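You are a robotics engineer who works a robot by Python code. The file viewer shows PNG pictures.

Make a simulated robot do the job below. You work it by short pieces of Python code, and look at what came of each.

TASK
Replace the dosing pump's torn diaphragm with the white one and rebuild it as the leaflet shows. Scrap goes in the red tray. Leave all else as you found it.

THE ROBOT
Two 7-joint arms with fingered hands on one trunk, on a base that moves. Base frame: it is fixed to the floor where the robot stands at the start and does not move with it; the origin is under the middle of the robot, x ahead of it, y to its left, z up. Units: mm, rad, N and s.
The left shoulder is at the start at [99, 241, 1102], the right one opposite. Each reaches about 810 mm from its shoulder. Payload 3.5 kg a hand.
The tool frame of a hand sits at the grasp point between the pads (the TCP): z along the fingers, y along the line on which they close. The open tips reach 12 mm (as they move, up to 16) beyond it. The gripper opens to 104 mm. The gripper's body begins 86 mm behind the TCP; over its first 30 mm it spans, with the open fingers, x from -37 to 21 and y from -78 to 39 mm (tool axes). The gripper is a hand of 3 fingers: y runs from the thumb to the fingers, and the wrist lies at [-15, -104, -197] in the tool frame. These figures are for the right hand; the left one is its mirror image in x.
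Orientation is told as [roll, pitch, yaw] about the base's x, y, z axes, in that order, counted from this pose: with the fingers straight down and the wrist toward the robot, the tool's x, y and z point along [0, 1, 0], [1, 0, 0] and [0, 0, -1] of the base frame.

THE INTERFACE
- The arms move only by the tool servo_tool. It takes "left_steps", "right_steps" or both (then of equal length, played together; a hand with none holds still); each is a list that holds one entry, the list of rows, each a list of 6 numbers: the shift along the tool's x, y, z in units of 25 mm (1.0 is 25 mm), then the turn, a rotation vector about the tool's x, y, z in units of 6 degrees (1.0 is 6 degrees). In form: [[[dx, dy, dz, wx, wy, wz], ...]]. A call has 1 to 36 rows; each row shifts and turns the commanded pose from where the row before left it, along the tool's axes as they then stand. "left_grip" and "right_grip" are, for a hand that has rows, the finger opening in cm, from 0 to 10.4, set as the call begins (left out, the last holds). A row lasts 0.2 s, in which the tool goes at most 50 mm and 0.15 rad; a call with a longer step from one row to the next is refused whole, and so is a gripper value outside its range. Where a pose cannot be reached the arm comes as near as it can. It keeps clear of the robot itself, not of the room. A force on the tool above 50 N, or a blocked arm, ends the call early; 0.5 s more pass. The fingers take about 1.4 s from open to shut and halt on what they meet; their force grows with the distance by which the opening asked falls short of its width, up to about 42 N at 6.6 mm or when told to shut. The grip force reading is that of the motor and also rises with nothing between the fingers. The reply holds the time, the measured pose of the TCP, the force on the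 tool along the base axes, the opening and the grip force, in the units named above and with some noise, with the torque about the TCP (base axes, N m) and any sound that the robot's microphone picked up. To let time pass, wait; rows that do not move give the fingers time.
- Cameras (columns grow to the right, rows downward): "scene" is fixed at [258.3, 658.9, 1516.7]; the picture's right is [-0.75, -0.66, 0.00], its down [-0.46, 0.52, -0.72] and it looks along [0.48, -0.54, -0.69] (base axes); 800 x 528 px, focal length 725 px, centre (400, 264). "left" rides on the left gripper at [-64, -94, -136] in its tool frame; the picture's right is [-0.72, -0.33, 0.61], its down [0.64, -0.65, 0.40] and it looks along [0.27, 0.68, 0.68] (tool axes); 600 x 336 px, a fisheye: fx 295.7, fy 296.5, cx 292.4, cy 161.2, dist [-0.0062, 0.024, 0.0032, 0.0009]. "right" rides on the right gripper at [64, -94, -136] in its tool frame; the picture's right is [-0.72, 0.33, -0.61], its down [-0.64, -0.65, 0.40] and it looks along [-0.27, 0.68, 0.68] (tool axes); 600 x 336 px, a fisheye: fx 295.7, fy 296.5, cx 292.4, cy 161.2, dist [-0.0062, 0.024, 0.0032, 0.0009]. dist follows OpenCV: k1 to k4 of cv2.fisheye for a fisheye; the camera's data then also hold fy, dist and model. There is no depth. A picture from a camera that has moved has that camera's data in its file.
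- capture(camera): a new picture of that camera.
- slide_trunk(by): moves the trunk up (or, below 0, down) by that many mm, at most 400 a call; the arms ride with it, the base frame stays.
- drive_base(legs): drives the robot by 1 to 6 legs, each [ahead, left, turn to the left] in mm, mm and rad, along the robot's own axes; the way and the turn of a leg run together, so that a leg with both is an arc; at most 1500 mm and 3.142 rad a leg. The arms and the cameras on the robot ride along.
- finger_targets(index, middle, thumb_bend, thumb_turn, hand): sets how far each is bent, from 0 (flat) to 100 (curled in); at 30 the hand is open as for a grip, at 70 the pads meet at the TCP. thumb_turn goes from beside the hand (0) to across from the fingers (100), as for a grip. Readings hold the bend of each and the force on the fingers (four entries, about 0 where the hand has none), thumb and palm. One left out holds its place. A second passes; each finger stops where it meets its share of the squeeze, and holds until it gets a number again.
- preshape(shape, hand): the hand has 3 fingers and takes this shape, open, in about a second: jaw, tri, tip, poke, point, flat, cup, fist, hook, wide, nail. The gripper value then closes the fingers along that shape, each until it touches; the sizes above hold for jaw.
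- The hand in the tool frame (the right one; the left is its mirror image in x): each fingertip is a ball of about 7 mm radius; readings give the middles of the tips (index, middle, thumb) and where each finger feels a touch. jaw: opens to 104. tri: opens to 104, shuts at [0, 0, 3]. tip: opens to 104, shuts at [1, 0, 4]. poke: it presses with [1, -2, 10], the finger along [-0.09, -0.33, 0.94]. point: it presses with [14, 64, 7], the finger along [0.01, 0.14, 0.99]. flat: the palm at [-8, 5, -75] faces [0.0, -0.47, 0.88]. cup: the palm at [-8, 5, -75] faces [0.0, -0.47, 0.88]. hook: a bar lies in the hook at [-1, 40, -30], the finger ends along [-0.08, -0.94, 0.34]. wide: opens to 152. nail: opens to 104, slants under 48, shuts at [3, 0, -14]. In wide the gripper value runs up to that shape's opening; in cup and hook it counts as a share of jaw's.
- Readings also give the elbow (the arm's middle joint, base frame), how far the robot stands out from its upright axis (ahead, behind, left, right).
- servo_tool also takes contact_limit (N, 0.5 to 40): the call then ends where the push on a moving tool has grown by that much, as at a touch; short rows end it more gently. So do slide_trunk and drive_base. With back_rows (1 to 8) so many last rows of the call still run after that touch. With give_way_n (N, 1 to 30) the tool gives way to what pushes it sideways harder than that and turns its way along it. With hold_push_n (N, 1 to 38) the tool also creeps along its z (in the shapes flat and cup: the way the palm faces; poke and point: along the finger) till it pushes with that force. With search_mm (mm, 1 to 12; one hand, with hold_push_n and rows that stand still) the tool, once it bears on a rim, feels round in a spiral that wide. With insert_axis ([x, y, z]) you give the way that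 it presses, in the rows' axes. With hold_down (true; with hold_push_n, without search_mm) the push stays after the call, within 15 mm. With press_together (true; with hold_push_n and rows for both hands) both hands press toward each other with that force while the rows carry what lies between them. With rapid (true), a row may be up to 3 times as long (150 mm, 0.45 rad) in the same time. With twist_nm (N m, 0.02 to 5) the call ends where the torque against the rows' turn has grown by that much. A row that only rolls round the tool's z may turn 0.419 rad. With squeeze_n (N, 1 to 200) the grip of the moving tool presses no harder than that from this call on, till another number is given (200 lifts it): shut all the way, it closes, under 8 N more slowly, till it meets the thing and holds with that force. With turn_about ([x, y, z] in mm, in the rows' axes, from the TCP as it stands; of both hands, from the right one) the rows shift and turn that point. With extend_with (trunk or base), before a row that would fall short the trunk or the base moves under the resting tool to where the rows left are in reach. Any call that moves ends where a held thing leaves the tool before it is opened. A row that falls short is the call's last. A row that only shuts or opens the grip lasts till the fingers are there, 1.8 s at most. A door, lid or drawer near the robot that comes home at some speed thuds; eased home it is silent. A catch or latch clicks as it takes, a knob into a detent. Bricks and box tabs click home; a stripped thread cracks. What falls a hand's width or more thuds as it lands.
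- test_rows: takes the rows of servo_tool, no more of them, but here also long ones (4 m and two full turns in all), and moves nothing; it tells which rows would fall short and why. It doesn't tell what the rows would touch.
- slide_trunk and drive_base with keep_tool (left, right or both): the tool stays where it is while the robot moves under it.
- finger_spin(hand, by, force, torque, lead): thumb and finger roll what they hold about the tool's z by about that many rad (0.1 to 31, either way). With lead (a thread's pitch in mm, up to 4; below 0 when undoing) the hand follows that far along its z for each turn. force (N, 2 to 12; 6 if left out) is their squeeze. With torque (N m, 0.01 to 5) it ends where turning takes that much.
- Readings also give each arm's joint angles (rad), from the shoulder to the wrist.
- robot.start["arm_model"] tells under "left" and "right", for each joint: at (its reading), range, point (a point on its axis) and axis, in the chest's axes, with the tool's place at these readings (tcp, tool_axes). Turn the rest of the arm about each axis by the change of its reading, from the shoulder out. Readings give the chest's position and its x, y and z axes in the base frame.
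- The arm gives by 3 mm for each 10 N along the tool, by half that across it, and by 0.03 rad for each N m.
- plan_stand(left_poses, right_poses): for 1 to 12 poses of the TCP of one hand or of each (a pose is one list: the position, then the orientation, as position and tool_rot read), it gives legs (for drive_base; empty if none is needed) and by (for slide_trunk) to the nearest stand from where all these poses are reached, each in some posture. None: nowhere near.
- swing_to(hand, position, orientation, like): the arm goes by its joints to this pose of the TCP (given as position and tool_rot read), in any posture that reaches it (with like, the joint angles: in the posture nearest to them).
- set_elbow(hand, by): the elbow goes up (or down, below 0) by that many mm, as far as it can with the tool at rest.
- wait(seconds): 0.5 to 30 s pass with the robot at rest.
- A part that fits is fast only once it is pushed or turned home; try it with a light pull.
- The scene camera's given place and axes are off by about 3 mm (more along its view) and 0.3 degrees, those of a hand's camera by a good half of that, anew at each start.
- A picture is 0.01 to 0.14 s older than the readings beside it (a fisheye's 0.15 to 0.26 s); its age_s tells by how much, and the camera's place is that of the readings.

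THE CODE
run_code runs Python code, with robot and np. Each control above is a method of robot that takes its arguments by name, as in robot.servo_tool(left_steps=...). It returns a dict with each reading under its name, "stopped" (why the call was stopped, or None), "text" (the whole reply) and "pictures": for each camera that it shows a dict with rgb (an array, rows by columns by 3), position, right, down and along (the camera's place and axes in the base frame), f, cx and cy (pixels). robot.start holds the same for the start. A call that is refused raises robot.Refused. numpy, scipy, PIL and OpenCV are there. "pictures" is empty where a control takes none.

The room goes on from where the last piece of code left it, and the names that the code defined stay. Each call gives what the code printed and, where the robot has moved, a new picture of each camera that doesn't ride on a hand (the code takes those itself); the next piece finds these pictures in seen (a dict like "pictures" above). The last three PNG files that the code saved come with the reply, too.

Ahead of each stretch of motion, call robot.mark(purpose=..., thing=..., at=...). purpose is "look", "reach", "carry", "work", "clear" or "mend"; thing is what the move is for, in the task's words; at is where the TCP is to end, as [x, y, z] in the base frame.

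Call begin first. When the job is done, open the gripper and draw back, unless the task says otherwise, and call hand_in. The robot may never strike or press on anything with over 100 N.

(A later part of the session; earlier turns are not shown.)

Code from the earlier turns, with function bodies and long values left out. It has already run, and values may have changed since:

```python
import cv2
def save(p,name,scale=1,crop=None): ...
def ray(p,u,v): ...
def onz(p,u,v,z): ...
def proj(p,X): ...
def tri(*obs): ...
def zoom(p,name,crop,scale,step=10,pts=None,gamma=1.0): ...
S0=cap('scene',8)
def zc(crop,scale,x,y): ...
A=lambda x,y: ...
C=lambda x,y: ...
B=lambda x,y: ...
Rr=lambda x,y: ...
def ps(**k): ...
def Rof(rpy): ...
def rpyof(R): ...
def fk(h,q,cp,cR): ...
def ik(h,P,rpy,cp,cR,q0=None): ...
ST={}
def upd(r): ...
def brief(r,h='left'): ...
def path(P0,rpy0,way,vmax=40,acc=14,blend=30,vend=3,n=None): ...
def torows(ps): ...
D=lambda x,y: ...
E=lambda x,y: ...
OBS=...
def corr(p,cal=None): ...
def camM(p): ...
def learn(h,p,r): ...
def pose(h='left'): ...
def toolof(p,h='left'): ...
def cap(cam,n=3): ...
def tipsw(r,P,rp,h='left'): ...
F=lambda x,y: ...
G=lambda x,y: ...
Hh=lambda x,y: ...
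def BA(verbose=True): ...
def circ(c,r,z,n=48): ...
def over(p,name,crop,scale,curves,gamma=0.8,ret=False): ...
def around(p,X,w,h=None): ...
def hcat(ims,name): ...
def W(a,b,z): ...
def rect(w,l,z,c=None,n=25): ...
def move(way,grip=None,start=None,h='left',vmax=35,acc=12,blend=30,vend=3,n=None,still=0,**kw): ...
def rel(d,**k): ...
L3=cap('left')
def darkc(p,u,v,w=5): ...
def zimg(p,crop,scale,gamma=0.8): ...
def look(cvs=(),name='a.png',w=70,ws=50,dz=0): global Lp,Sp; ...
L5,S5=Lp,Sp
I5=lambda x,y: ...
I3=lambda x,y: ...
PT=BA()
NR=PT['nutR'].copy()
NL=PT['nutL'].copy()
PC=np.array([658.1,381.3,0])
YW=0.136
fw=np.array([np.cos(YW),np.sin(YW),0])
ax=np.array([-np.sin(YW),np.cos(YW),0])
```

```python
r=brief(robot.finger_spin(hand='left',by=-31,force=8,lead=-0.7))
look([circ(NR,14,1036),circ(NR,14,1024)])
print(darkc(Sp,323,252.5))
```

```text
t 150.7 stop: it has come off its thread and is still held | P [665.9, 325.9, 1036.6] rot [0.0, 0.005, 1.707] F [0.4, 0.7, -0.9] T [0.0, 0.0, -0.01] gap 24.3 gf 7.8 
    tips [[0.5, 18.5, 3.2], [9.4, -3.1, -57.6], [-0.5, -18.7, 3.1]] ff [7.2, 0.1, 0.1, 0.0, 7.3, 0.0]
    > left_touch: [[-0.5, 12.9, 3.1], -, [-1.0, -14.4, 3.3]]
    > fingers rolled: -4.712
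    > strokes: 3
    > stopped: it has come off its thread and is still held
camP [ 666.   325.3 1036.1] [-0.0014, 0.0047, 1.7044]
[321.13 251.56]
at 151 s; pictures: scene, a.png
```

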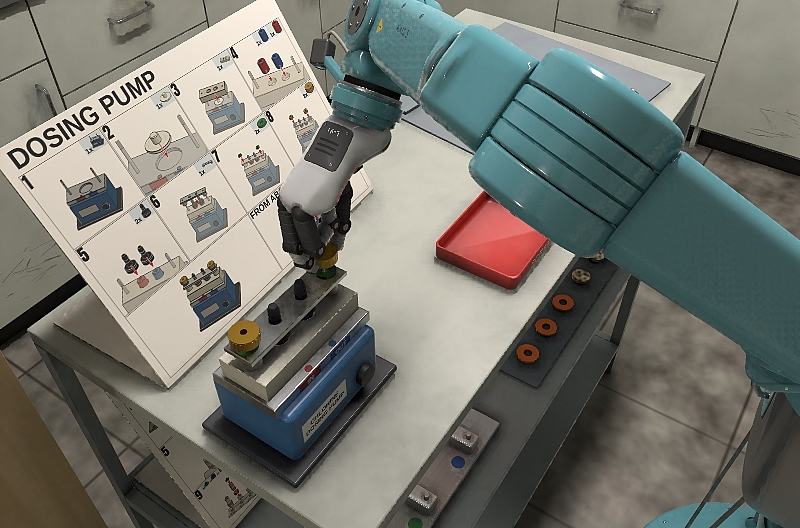

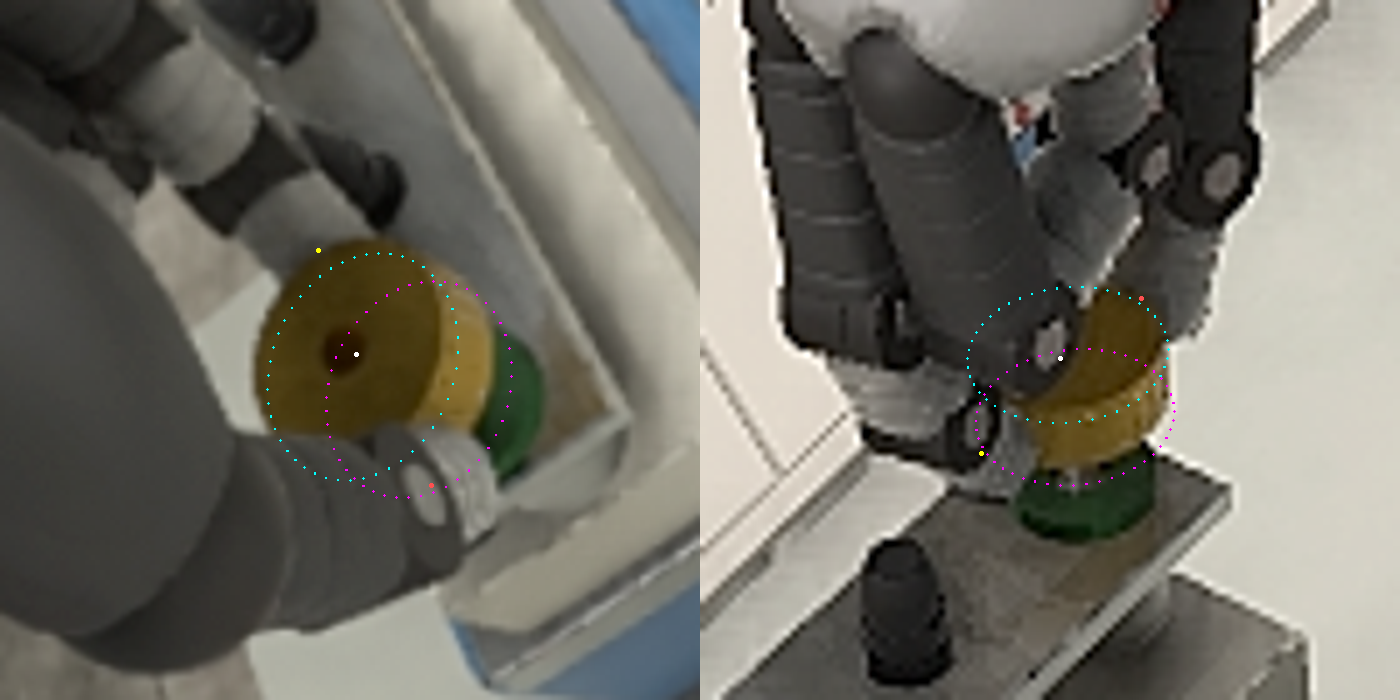

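```python
def AB(X): d=np.array(X)-PC;return round(float(d@fw),1),round(float(d@ax),1),round(float(X[2]),1)
s=corr(S0)
for n,q in dict(tF1=B(680,1045),tF2=B(1170,370),lf1=(S0,168,389),lf2=B(80,670),dia=B(654,518),matFL=B(674,655)).items(): print(n,onz(s,*q[1:],861).round(),AB(onz(s,*q[1:],861)))
print({k:AB(PT[k]) for k in PT if k.startswith(('tray','base'))})
RP=(0,0,YW)
SP={'nutR':(88,-255),'nutL':(88,-215),'spR':(88,-175),'spL':(88,-135),'nozR':(22,-245),'nozL':(22,-207),'valR':(22,-169),'valL':(22,-131)}
tg=W(*SP['nutR'],0)
robot.mark(purpose='carry',thing='right thumb nut, to the table',at=[tg[0],tg[1],875])
P,rp=pose()
r=move([(P+[0,0,32],None),(W(30,-150,1060),(0,0,0.9)),(tg+[0,0,950],RP),(tg+[0,0,888],RP)],start=(P,rp),vmax=42,blend=[18,70,50])
look([circ(tg,8,861)],dz=-10)
```

```text
tF1 [545.  80. 861.] (-152.8, -283.1, 861.0)
tF2 [ 618. -450.  861.] (-152.9, -818.4, 861.0)
lf1 [782. 472. 861.] (134.9, 73.2, 861.0)
lf2 [854.  63. 861.] (151.1, -341.8, 861.0)
dia [ 735. -185.  861.] (-0.5, -571.9, 861.0)
matFL [ 673. -108.  861.] (-51.8, -486.4, 861.0)
{'baseFL': (-61.4, 87.0, 867.7), 'baseFR': (-62.0, -88.2, 870.1), 'baseBR': (63.4, -87.8, 870.4), 'trayBL': (-0.3, -276.0, 881.7), 'trayBR': (-0.5, -415.1, 882.7), 'trayFR': (-111.2, -417.4, 880.5), 'trayFL': (-112.7, -274.0, 883.2), 'baseBL': (63.6, 88.5, 870.4)}
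t 154.8 stop: None | P [780.6, 141.9, 887.4] rot [0.0, 0.003, 0.139] F [0.4, 0.9, -1.0] T [-0.03, -0.03, -0.01] gap 21.2 gf 41.9 
    tips [[-0.3, 21.1, 3.5], [9.5, -1.9, -59.8], [2.2, -13.8, 0.8]] ff [36.0, 0.0, 0.0, 0.0, 36.0, 0.0]
    > left_touch: [[0.3, 17.0, 3.6], -, [2.0, -9.6, 1.8]]
    > left joints allow a turn about the tool's z of: [1.222, -0.175]
    rows 19 camP [779.  140.1 887.5] [-0.0001, 0.0015, 0.1381]
camP [779.  140.1 887.5] [-0.0001, 0.0015, 0.1381]
at 155 s; pictures: scene, a.png
```

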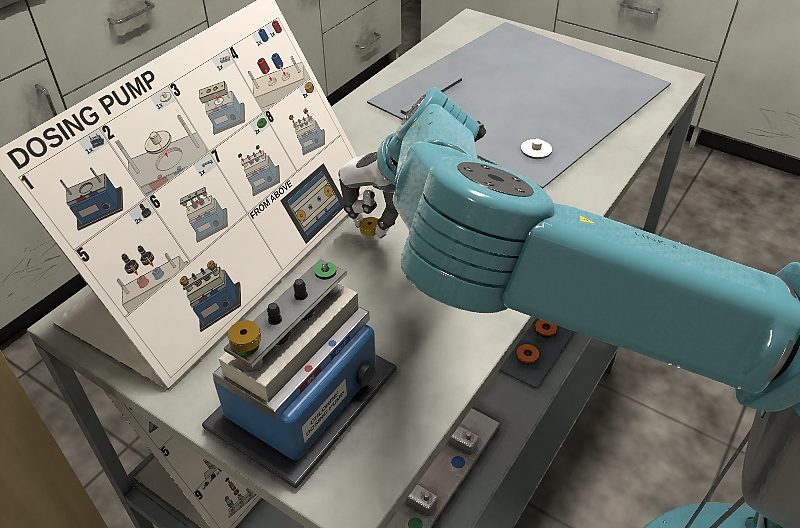

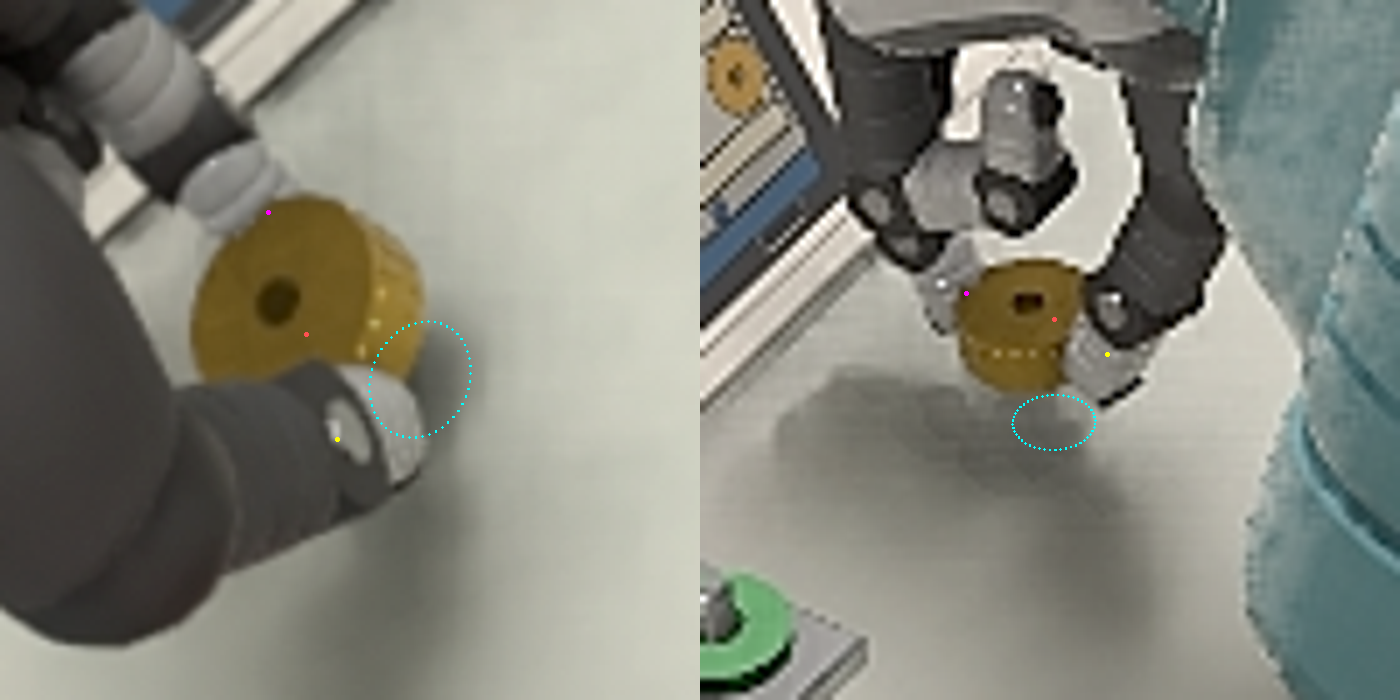

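```python
def down(d,step=1.5,lim=3,**kw):
    P,rp=pose();n=int(np.ceil(abs(d)/step));v=Rof(rp).T@np.array([0,0,-d/n])/25
    r=robot.servo_tool(left_steps=[[[float(v[0]),float(v[1]),float(v[2]),0,0,0]]*n],contact_limit=lim,**kw);brief(r);Pc,rc=pose();print('    camP',Pc.round(1),rc.round(4).tolist());return r
print(ST['left_joint angles'],ST['left_elbow'])
r=down(24,1.5,3,squeeze_n=10)
look([circ(tg,8,861)],dz=-10)
```

```text
[-1.007, 2.559, 1.031, 1.595, 1.187, -0.976, 1.344] [484.7, 330.1, 1171.3]
t 157.8 stop: stopped in row 13 (left hand): the force on the tool changed by as much as was asked; the commanded pose now lies on the row's line, as far along as the tool got | P [780.1, 140.6, 874.0] rot [0.0, 0.001, 0.141] F [-0.1, -0.1, 1.0] T [0.02, 0.03, 0.02] gap 23.1 gf 9.7 
    tips [[0.6, 17.3, 3.0], [9.5, -1.9, -59.8], [0.8, -19.5, 3.0]] ff [9.3, 0.1, 0.1, 0.0, 9.4, 0.0]
    > left_touch: [[0.0, 12.8, 2.2], -, [0.0, -15.5, 3.1]]
    > left joints allow a turn about the tool's z of: [1.222, -0.175]
    > stopped in row 13 (left hand): the force on the tool changed by as much as was asked; the commanded pose now lies on the row's line, as far along as the tool got
    camP [779.4 139.6 872.8] [-0.001, 0.0008, 0.1393]
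camP [779.4 139.6 872.8] [-0.001, 0.0008, 0.1393]
at 158 s; pictures: scene, a.png
```

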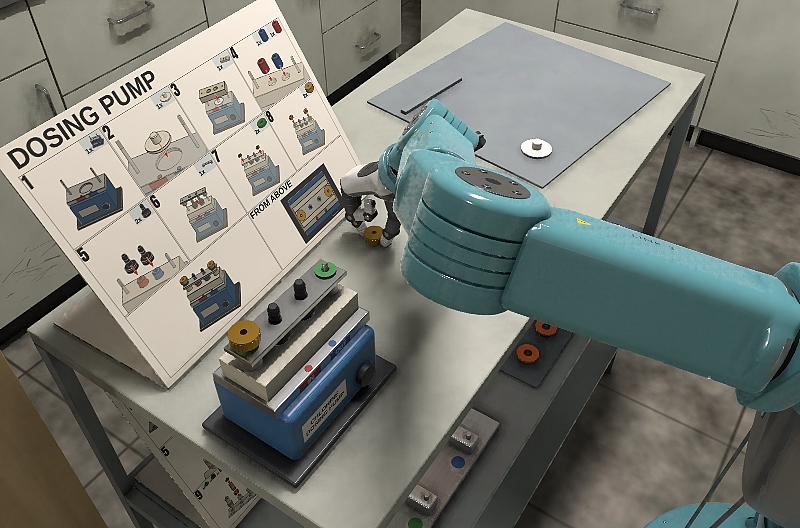

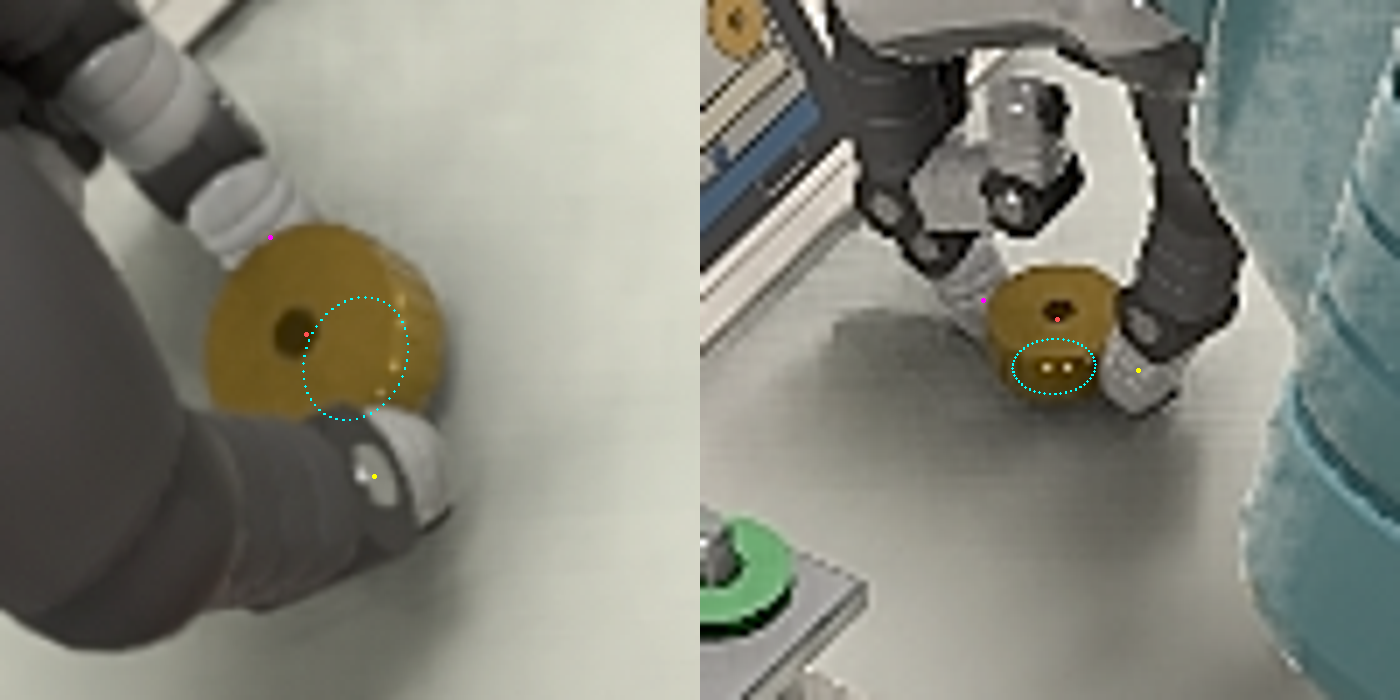

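```python
TZ=860.5
PARK={}
def rec(name):
    p=cap('left');P,rp=toolof(p);PARK[name]=dict(P=(P+np.array(ST['left_position']))/2,Pc=P,Pr=np.array(ST['left_position']),rp=rp,img=p,tips=ST['left_fingertips'])
rec('nutR')
def go(way,grip=None,pre=0,post=0,start=None,vmax=42,acc=12,blend=30,vend=3,**kw):
    P,rp=start if start is not None else pose()
    way=[(P+w[0] if len(w)>2 else w[0],w[1]) for w in way]
    rows=[[0]*6]*pre+torows(path(P,rp,way,vmax=vmax,acc=acc,blend=blend,vend=vend))+[[0]*6]*post
    a={'left_steps':[[[float(x) for x in r_] for r_ in rows]]}
    if grip is not None: a['left_grip']=grip
    r=robot.servo_tool(**a,**kw); brief(r); Pc,rc=pose(); print('    rows',len(rows),'camP',Pc.round(1),rc.round(4).tolist(),'q',r['left_joint angles']); return r
UP=lambda d:(np.array([0,0,d],float),None,'rel')
robot.mark(purpose='reach',thing='left thumb nut',at=[650,439,1027])
r=go([UP(90),(W(40,-130,1075),RP),(np.r_[NL[:2],1075],RP),(np.r_[NL[:2],1027],RP)],grip=4.4,pre=2,blend=[60,50,28])
look([circ(NL,14,1029.5),circ(NL,14,1017.5)])
```

```text
t 162.9 stop: None | P [649.8, 439.2, 1027.7] rot [0.0, 0.001, 0.141] F [-0.9, 0.2, -0.3] T [-0.02, -0.03, 0.0] gap 43.9 gf 0.1 
    tips [[-0.4, 28.5, 4.4], [8.8, -3.6, -47.1], [0.5, -30.2, 3.1]] ff [0.0, 0.0, 0.0, 0.0, 0.1, 0.0]
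    > left joints allow a turn about the tool's z of: [1.745, -2.443]
    rows 18 camP [ 648.8  438.3 1027.8] [-0.0009, 0.0012, 0.1394] q [-0.497, 1.696, 1.054, 1.71, 1.466, -1.285, 0.403]
camP [ 648.8  438.3 1027.8] [-0.0009, 0.0012, 0.1394]
at 163 s; pictures: scene, a.png
```

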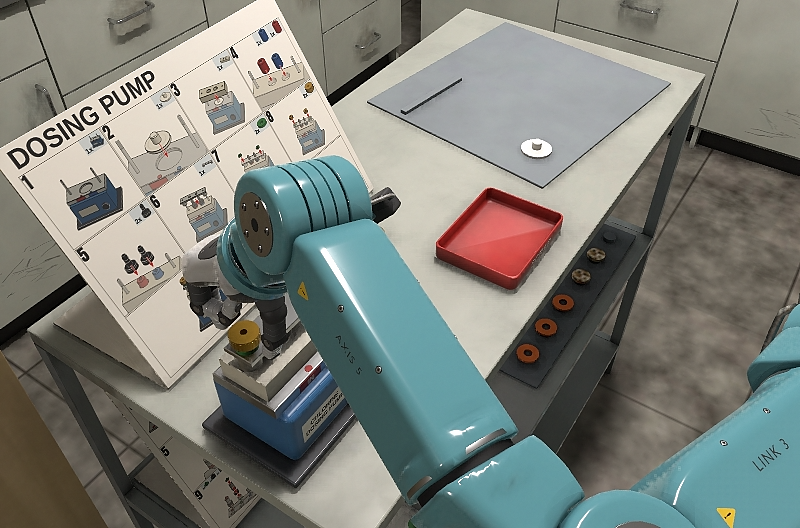

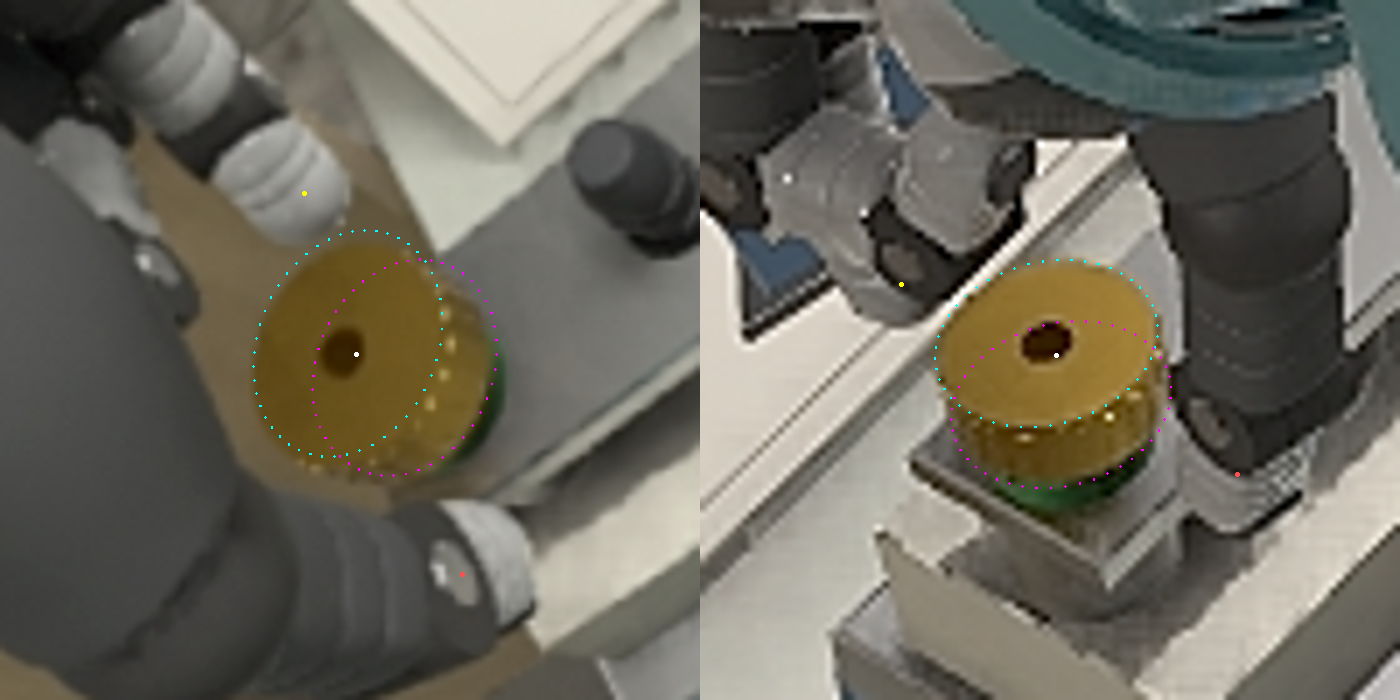

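```python
robot.mark(purpose='work',thing='unscrew the left thumb nut',at=[650,439,1036])
r=brief(robot.finger_spin(hand='left',by=-31,force=8,lead=-0.5))
look([circ(NL,14,1032.5),circ(NL,14,1020.5)])
```

```text
t 228.1 stop: None | P [649.7, 441.0, 1031.6] rot [0.002, -0.001, 2.231] F [0.6, 0.1, -0.1] T [-0.02, -0.02, -0.04] gap 33.7 gf 0.1 
    tips [[-0.5, 22.9, 4.6], [8.8, -3.6, -47.1], [0.0, -24.2, 2.9]] ff [0.1, 0.0, 0.0, 0.0, 0.0, 0.1]
    > left_mean force: [0.07, 0.08, -0.06]
    > right_mean force: [-0.05, 0.15, 0.09]
    > fingers rolled: -14.661
    > strokes: 6
camP [ 650.9  440.5 1031.6] [0.0013, -0.0004, 2.2302]
at 228 s; pictures: scene, a.png
```

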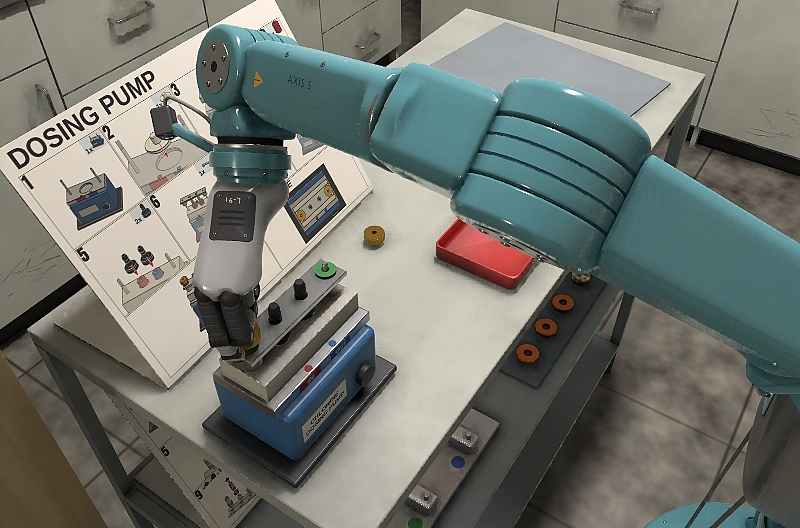

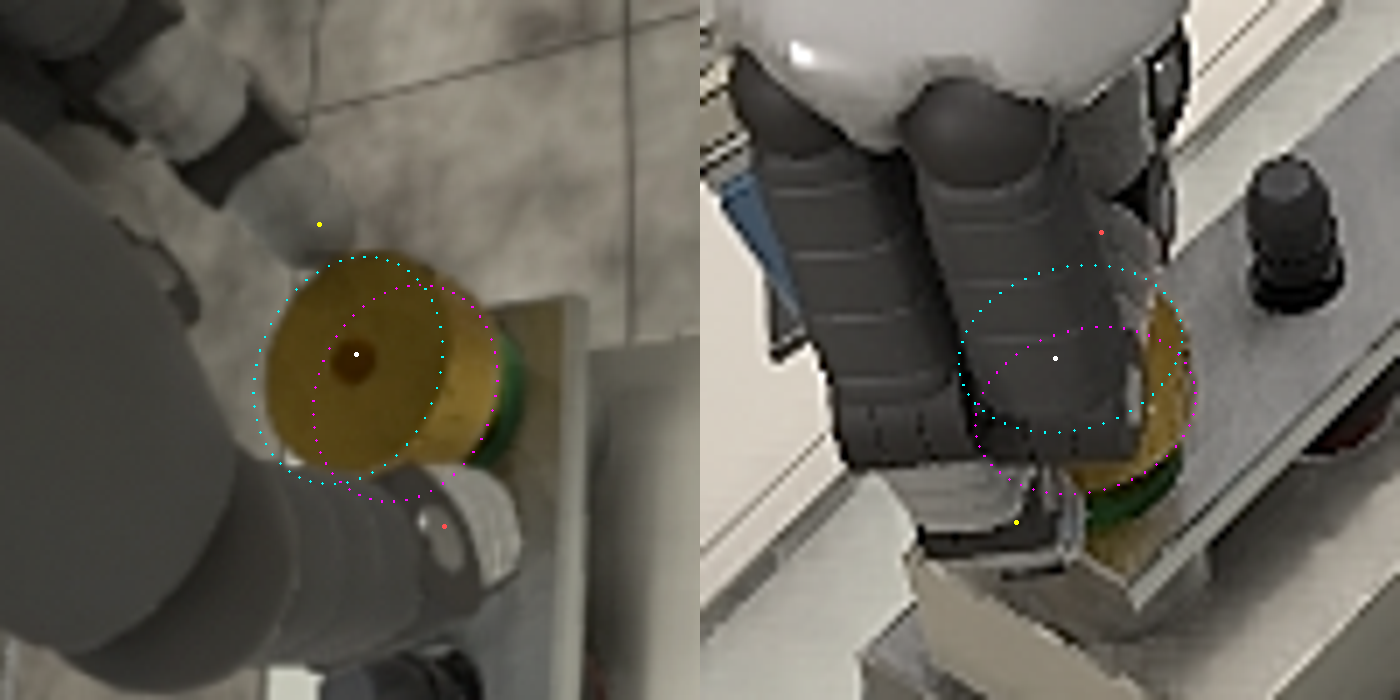

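```python
L6=Lp
r=go([(np.r_[NL[0]-0.3,NL[1]+1,1029.5],RP)],vmax=48,acc=25,vend=6)
r=brief(robot.finger_spin(hand='left',by=-31,force=8,lead=-0.5))
look([circ(NL,14,1036),circ(NL,14,1024)])
```

```text
t 232.0 stop: None | P [649.1, 439.9, 1030.4] rot [0.0, -0.004, 0.138] F [-0.3, -0.3, 0.8] T [-0.03, 0.0, -0.03] gap 33.7 gf 0.1 
    tips [[-0.5, 22.9, 4.6], [8.8, -3.6, -47.1], [0.0, -24.2, 2.9]] ff [0.0, 0.0, 0.1, 0.0, 0.1, 0.1]
    > left joints allow a turn about the tool's z of: [1.745, -2.443]
    rows 17 camP [ 648.5  437.4 1029.5] [0.0016, -0.0016, 0.1377] q [0.003, 1.785, 0.44, 1.716, 1.566, -1.147, 0.41]
t 297.9 stop: None | P [650.6, 440.2, 1032.4] rot [0.008, 0.005, 2.24] F [-0.2, -0.5, 0.5] T [0.0, -0.03, -0.02] gap 33.9 gf 0.0 
    tips [[0.1, 24.7, 3.9], [8.7, -4.3, -48.0], [-0.7, -23.9, 3.6]] ff [0.0, 0.0, 0.1, 0.1, 0.1, 0.0]
    > left_mean force: [-0.02, -0.1, -0.13]
    > right_mean force: [0.02, 0.03, -0.02]
    > fingers rolled: -14.661
    > strokes: 6
camP [ 649.3  439.1 1032.3] [0.0046, 0.0048, 2.2386]
at 298 s; pictures: scene, a.png
```

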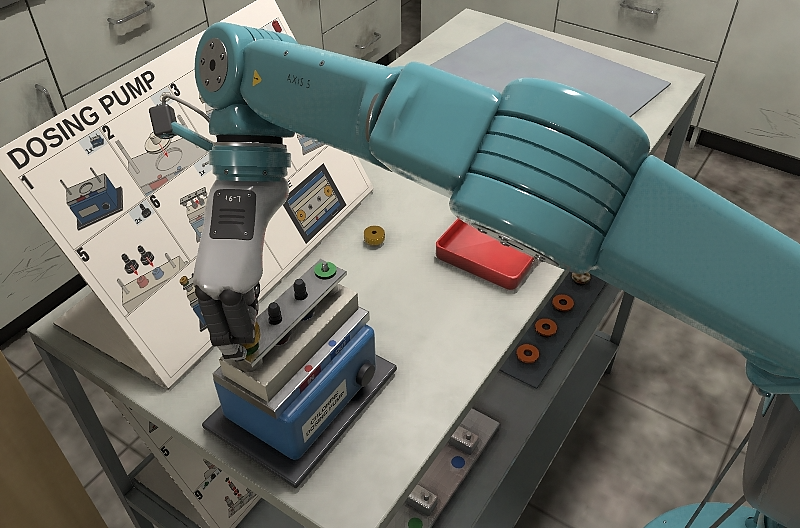

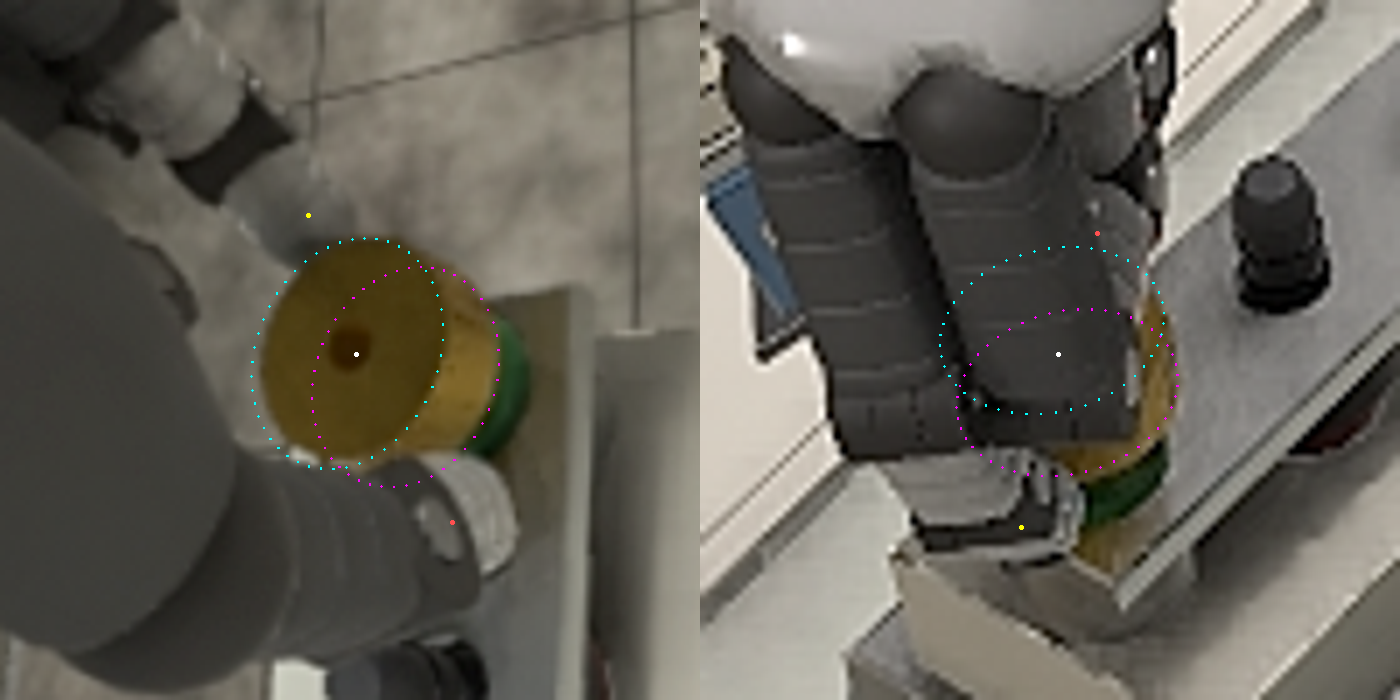

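```python
r=go([(np.r_[NL[0]-0.3,NL[1]+0.5,1031],RP)],vmax=48,acc=25,vend=6)
look([circ(NL,14,1034),circ(NL,14,1022)],name='b.png');print(darkc(Sp,242.3,328))
r=brief(robot.finger_spin(hand='left',by=-12,force=8,lead=-0.5))
look([circ(NL,14,1038),circ(NL,14,1026)])
```

```text
t 301.6 stop: None | P [650.4, 440.5, 1031.7] rot [0.005, 0.001, 0.135] F [1.1, -0.1, 0.6] T [-0.01, 0.01, 0.01] gap 34.0 gf 0.0 
    tips [[0.1, 24.7, 3.9], [8.5, -2.7, -47.6], [-0.7, -23.9, 3.6]] ff [0.0, 0.0, 0.1, 0.0, 0.0, 0.0]
    > left joints allow a turn about the tool's z of: [1.745, -2.443]
    rows 17 camP [ 650.5  438.9 1032. ] [0.0023, 0.0017, 0.1338] q [0.042, 1.822, 0.38, 1.702, 1.604, -1.122, 0.396]
camP [ 650.5  438.9 1032. ] [0.0023, 0.0017, 0.1338]
[242.43 328.82]
t 374.8 stop: the grip shut on nothing | P [666.5, 442.4, 1037.3] rot [-0.025, 0.005, 1.301] F [1.9, -1.8, 0.4] T [0.01, -0.03, 0.04] gap 0.0 gf 17.4 
    tips [[-3.0, 2.7, 4.1], [9.4, -4.4, -48.0], [-3.6, -8.2, 3.6]] ff [0.0, 0.0, 0.0, 0.0, 0.1, 0.0]
    > left_mean force: [2.23, -3.49, 0.54]
    > right_mean force: [-0.02, -0.08, -0.34]
    > fingers rolled: -9.46
    > strokes: 9
    > stopped: the grip shut on nothing
camP [ 666.6  442.  1035.7] [-0.0257, 0.0046, 1.3026]
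at 375 s; pictures: scene, b.png, a.png
```

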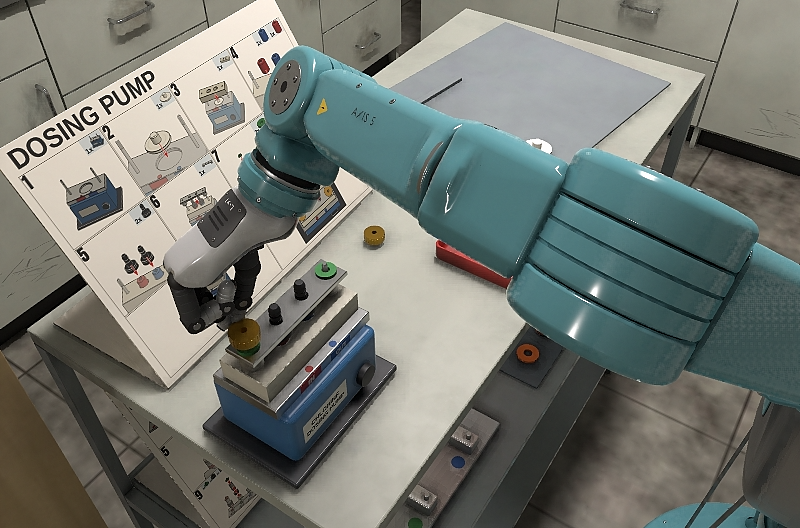

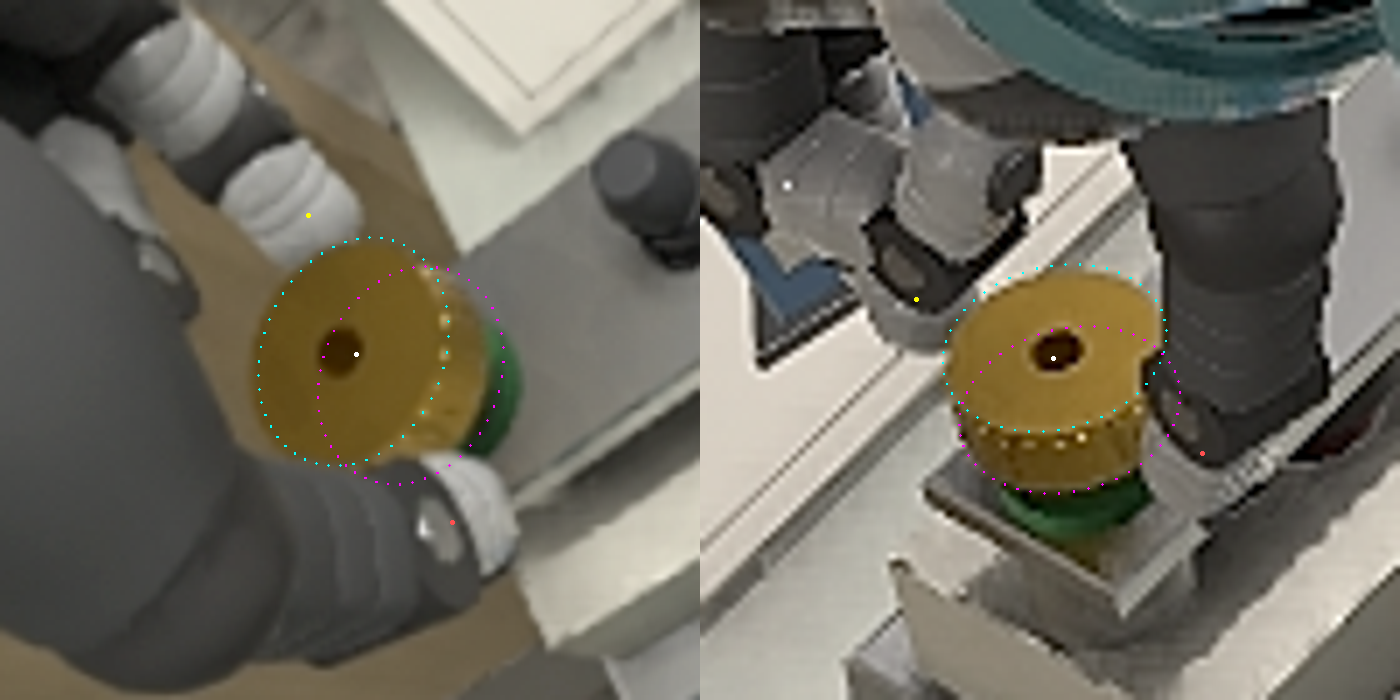

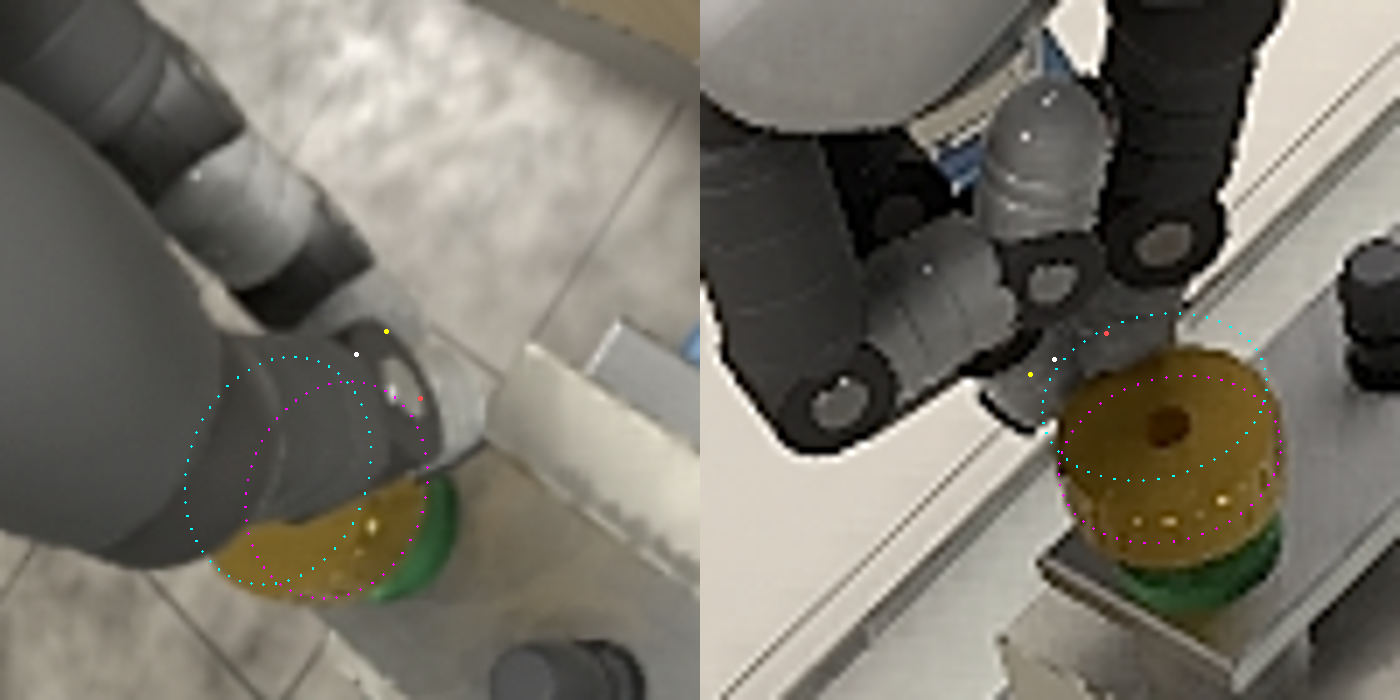

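```python
print(r['text'])
print(proj(corr(S0),[NL,NL+[0,0,1]]),darkc(Sp,242.3,328.5))
def shift(pa,pb,crop):
    a=cv2.cvtColor(pa['rgb'],cv2.COLOR_RGB2GRAY).astype(np.float32)[crop[1]:crop[3],crop[0]:crop[2]];b=cv2.cvtColor(pb['rgb'],cv2.COLOR_RGB2GRAY).astype(np.float32)[crop[1]:crop[3],crop[0]:crop[2]]
    w=np.eye(2,3,dtype=np.float32);cc,w=cv2.findTransformECC(a,b,w,cv2.MOTION_TRANSLATION,(3,100,1e-6),None,3);return w[:,2].round(2),round(cc,3)
print('pump shift',shift(S0,Sp,(280,465,315,495)),shift(S0,Sp,(300,335,345,380)),shift(S0,Sp,(195,405,225,440)),shift(S0,Sp,(375,350,402,380)))
hcat([zimg(S0,(215,305,275,375),10),zimg(Sp,(215,305,275,375),10)],'a.png')
zoom(Sp,'b.png',(300,245,355,295),16)
save(Lp,'c.png',2)
```

```text
t: 374.8
left_position: [666.5, 442.4, 1037.3]
left_tool_rot: [-0.025, 0.005, 1.301]
left_wrist_force: [1.9, -1.8, 0.4]
left_mean force: [2.23, -3.49, 0.54]
left_ft_torque: [0.01, -0.03, 0.04]
left_finger_gap: 0.0
left_finger_force: 17.4
left_shape: tip
left_bend: [70.0, 94.0, 71.0, 100.0]
left_finger forces: [0.0, 0.0, 0.0, 0.0, 0.1, 0.0]
left_fingertips: [[-3.0, 2.7, 4.1], [9.4, -4.4, -48.0], [-3.6, -8.2, 3.6]]
left_joint angles: [-0.239, 2.314, 0.347, 1.607, 1.574, -1.375, 1.721]
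left_elbow: [348.2, 398.6, 1276.5]
right_position: [531.0, -410.2, 1108.8]
right_tool_rot: [0.001, 0.0, -0.003]
right_wrist_force: [0.7, 0.4, 1.0]
right_mean force: [-0.02, -0.08, -0.34]
right_ft_torque: [0.0, -0.01, -0.03]
right_finger_gap: 103.8
right_finger_force: 0.1
right_shape: jaw
right_bend: [30.0, 30.0, 30.0, 97.0]
right_finger forces: [0.0, 0.0, 0.0, 0.1, 0.0, 0.1]
right_fingertips: [[5.0, 57.0, 2.7], [-10.3, 59.3, 4.8], [0.3, -58.8, 2.0]]
right_joint angles: [2.267, 1.45, -1.213, 2.204, -1.478, 1.731, -2.382]
right_elbow: [280.2, -591.3, 1138.0]
trunk travel left (down, up): [-198.0, 556.0]
robot x, y, heading: [128.3, -54.0, -0.002]
stands out: [585.0, 240.0, 547.0, 604.0]
chest position: [208.1, -55.4, 1103.8]
chest axes: [[0.9747, -0.0032, -0.2235], [0.0033, 1.0, 0.0002], [0.2235, -0.001, 0.9747]]
fingers rolled: -9.46
strokes: 9
stopped: the grip shut on nothing
[[242.99 331.28]
 [242.81 330.54]] [241.55 328.34]
pump shift (array([1.17, 0.48], dtype=float32), 0.932) (array([0.45, 0.5 ], dtype=float32), 0.959) (array([0.32, 1.39], dtype=float32), 0.987) (array([-0.1 ,  0.04], dtype=float32), 0.998)
at 375 s; pictures: a.png, b.png, c.png
```

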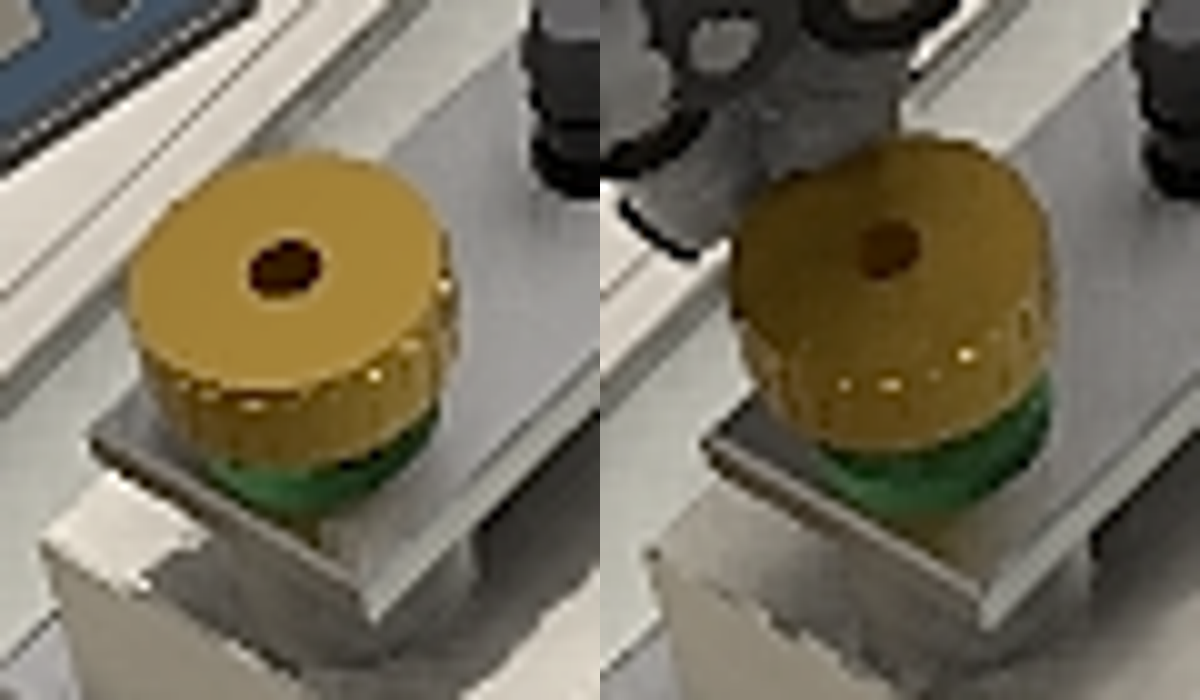

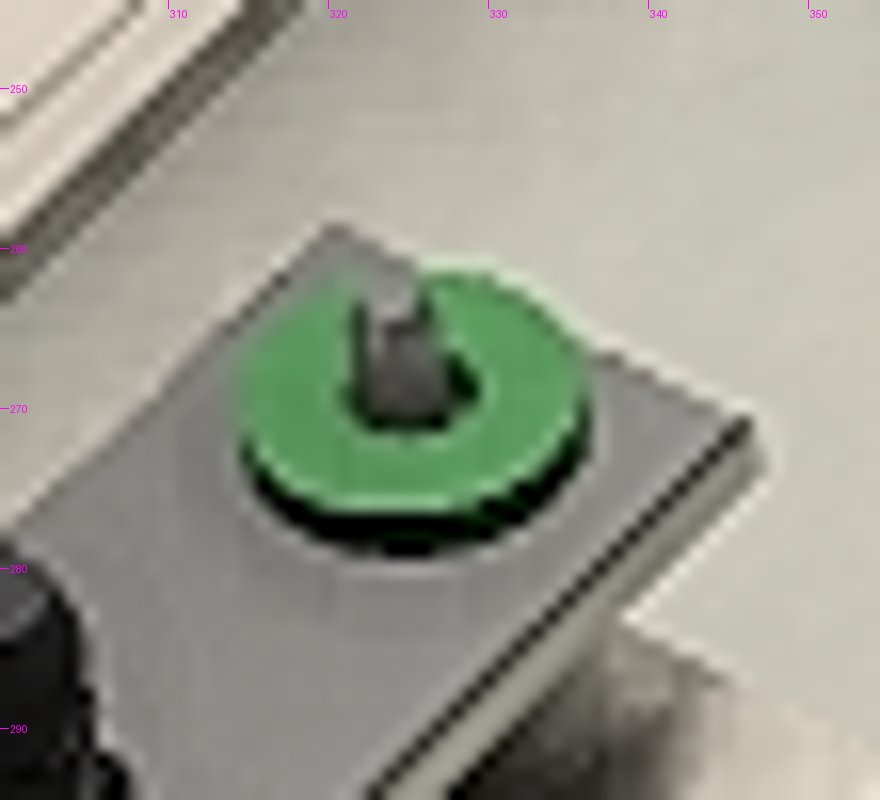

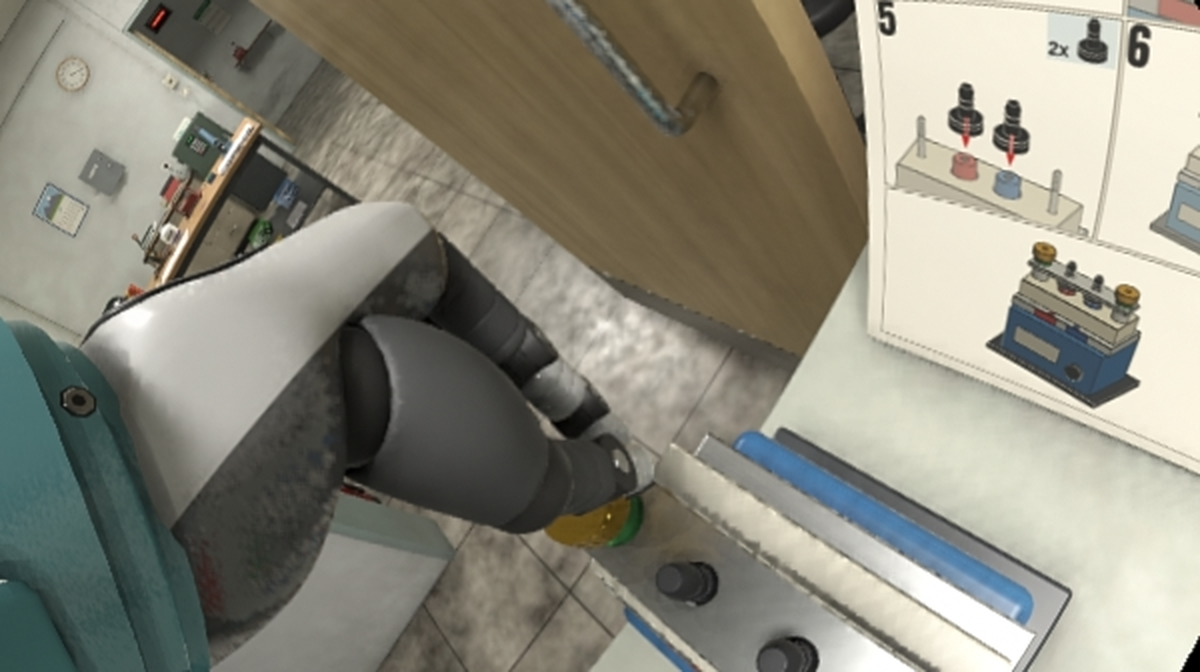

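```python
robot.mark(purpose='mend',thing='grip the left thumb nut again',at=[649,439,1031])
P,rp=pose()
r=go([(P+[7,0,1],None),(P+[5,0,18],(0,0,1.25))],start=(P,rp),vmax=12,acc=8,blend=4)
r=go([(np.r_[NL[0]-0.8,NL[1]+0.5,1055],RP),(np.r_[NL[0]-0.8,NL[1]+0.5,1031],RP)],grip=4.4,vmax=45,acc=20,blend=10)
look([circ(NL,14,1033.2),circ(NL,14,1021.2)]);print(darkc(Sp,243.3,329))
print('pump shift',shift(S0,Sp,(280,465,315,495)),shift(S0,Sp,(195,405,225,440)))
```

```text
t 376.2 stop: None | P [671.5, 443.7, 1055.1] rot [-0.005, 0.005, 1.253] F [-0.5, -0.8, 0.2] T [0.02, 0.0, 0.03] gap 0.0 gf 9.5 
    tips [[-1.8, 2.3, 4.1], [9.2, -4.2, -52.6], [-1.2, -7.9, 3.7]] ff [0.1, 0.0, 0.1, 0.0, 0.0, 0.0]
    > left joints allow a turn about the tool's z of: [2.443, -1.047]
    rows 4 camP [ 670.7  441.5 1055. ] [-0.0016, 0.0048, 1.2529] q [-0.236, 2.332, 0.37, 1.553, 1.6, -1.391, 1.618]
t 379.1 stop: None | P [650.9, 440.6, 1032.4] rot [0.007, -0.004, 0.133] F [-0.2, -0.6, -0.1] T [0.0, 0.02, 0.02] gap 43.8 gf 0.0 
    tips [[0.0, 29.0, 4.1], [7.8, -4.0, -46.9], [-0.7, -29.8, 2.2]] ff [0.0, 0.0, 0.0, 0.1, 0.0, 0.0]
    > left joints allow a turn about the tool's z of: [1.745, -2.443]
    rows 12 camP [ 649.8  439.9 1031.2] [0.0042, -0.0035, 0.1345] q [0.061, 1.827, 0.354, 1.702, 1.606, -1.11, 0.394]
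camP [ 649.8  439.9 1031.2] [0.0042, -0.0035, 0.1345]
[243.04 329.6 ]
pump shift (array([0.77, 1.07], dtype=float32), 0.989) (array([0.29, 1.48], dtype=float32), 0.984)
at 379 s; pictures: scene, a.png
```

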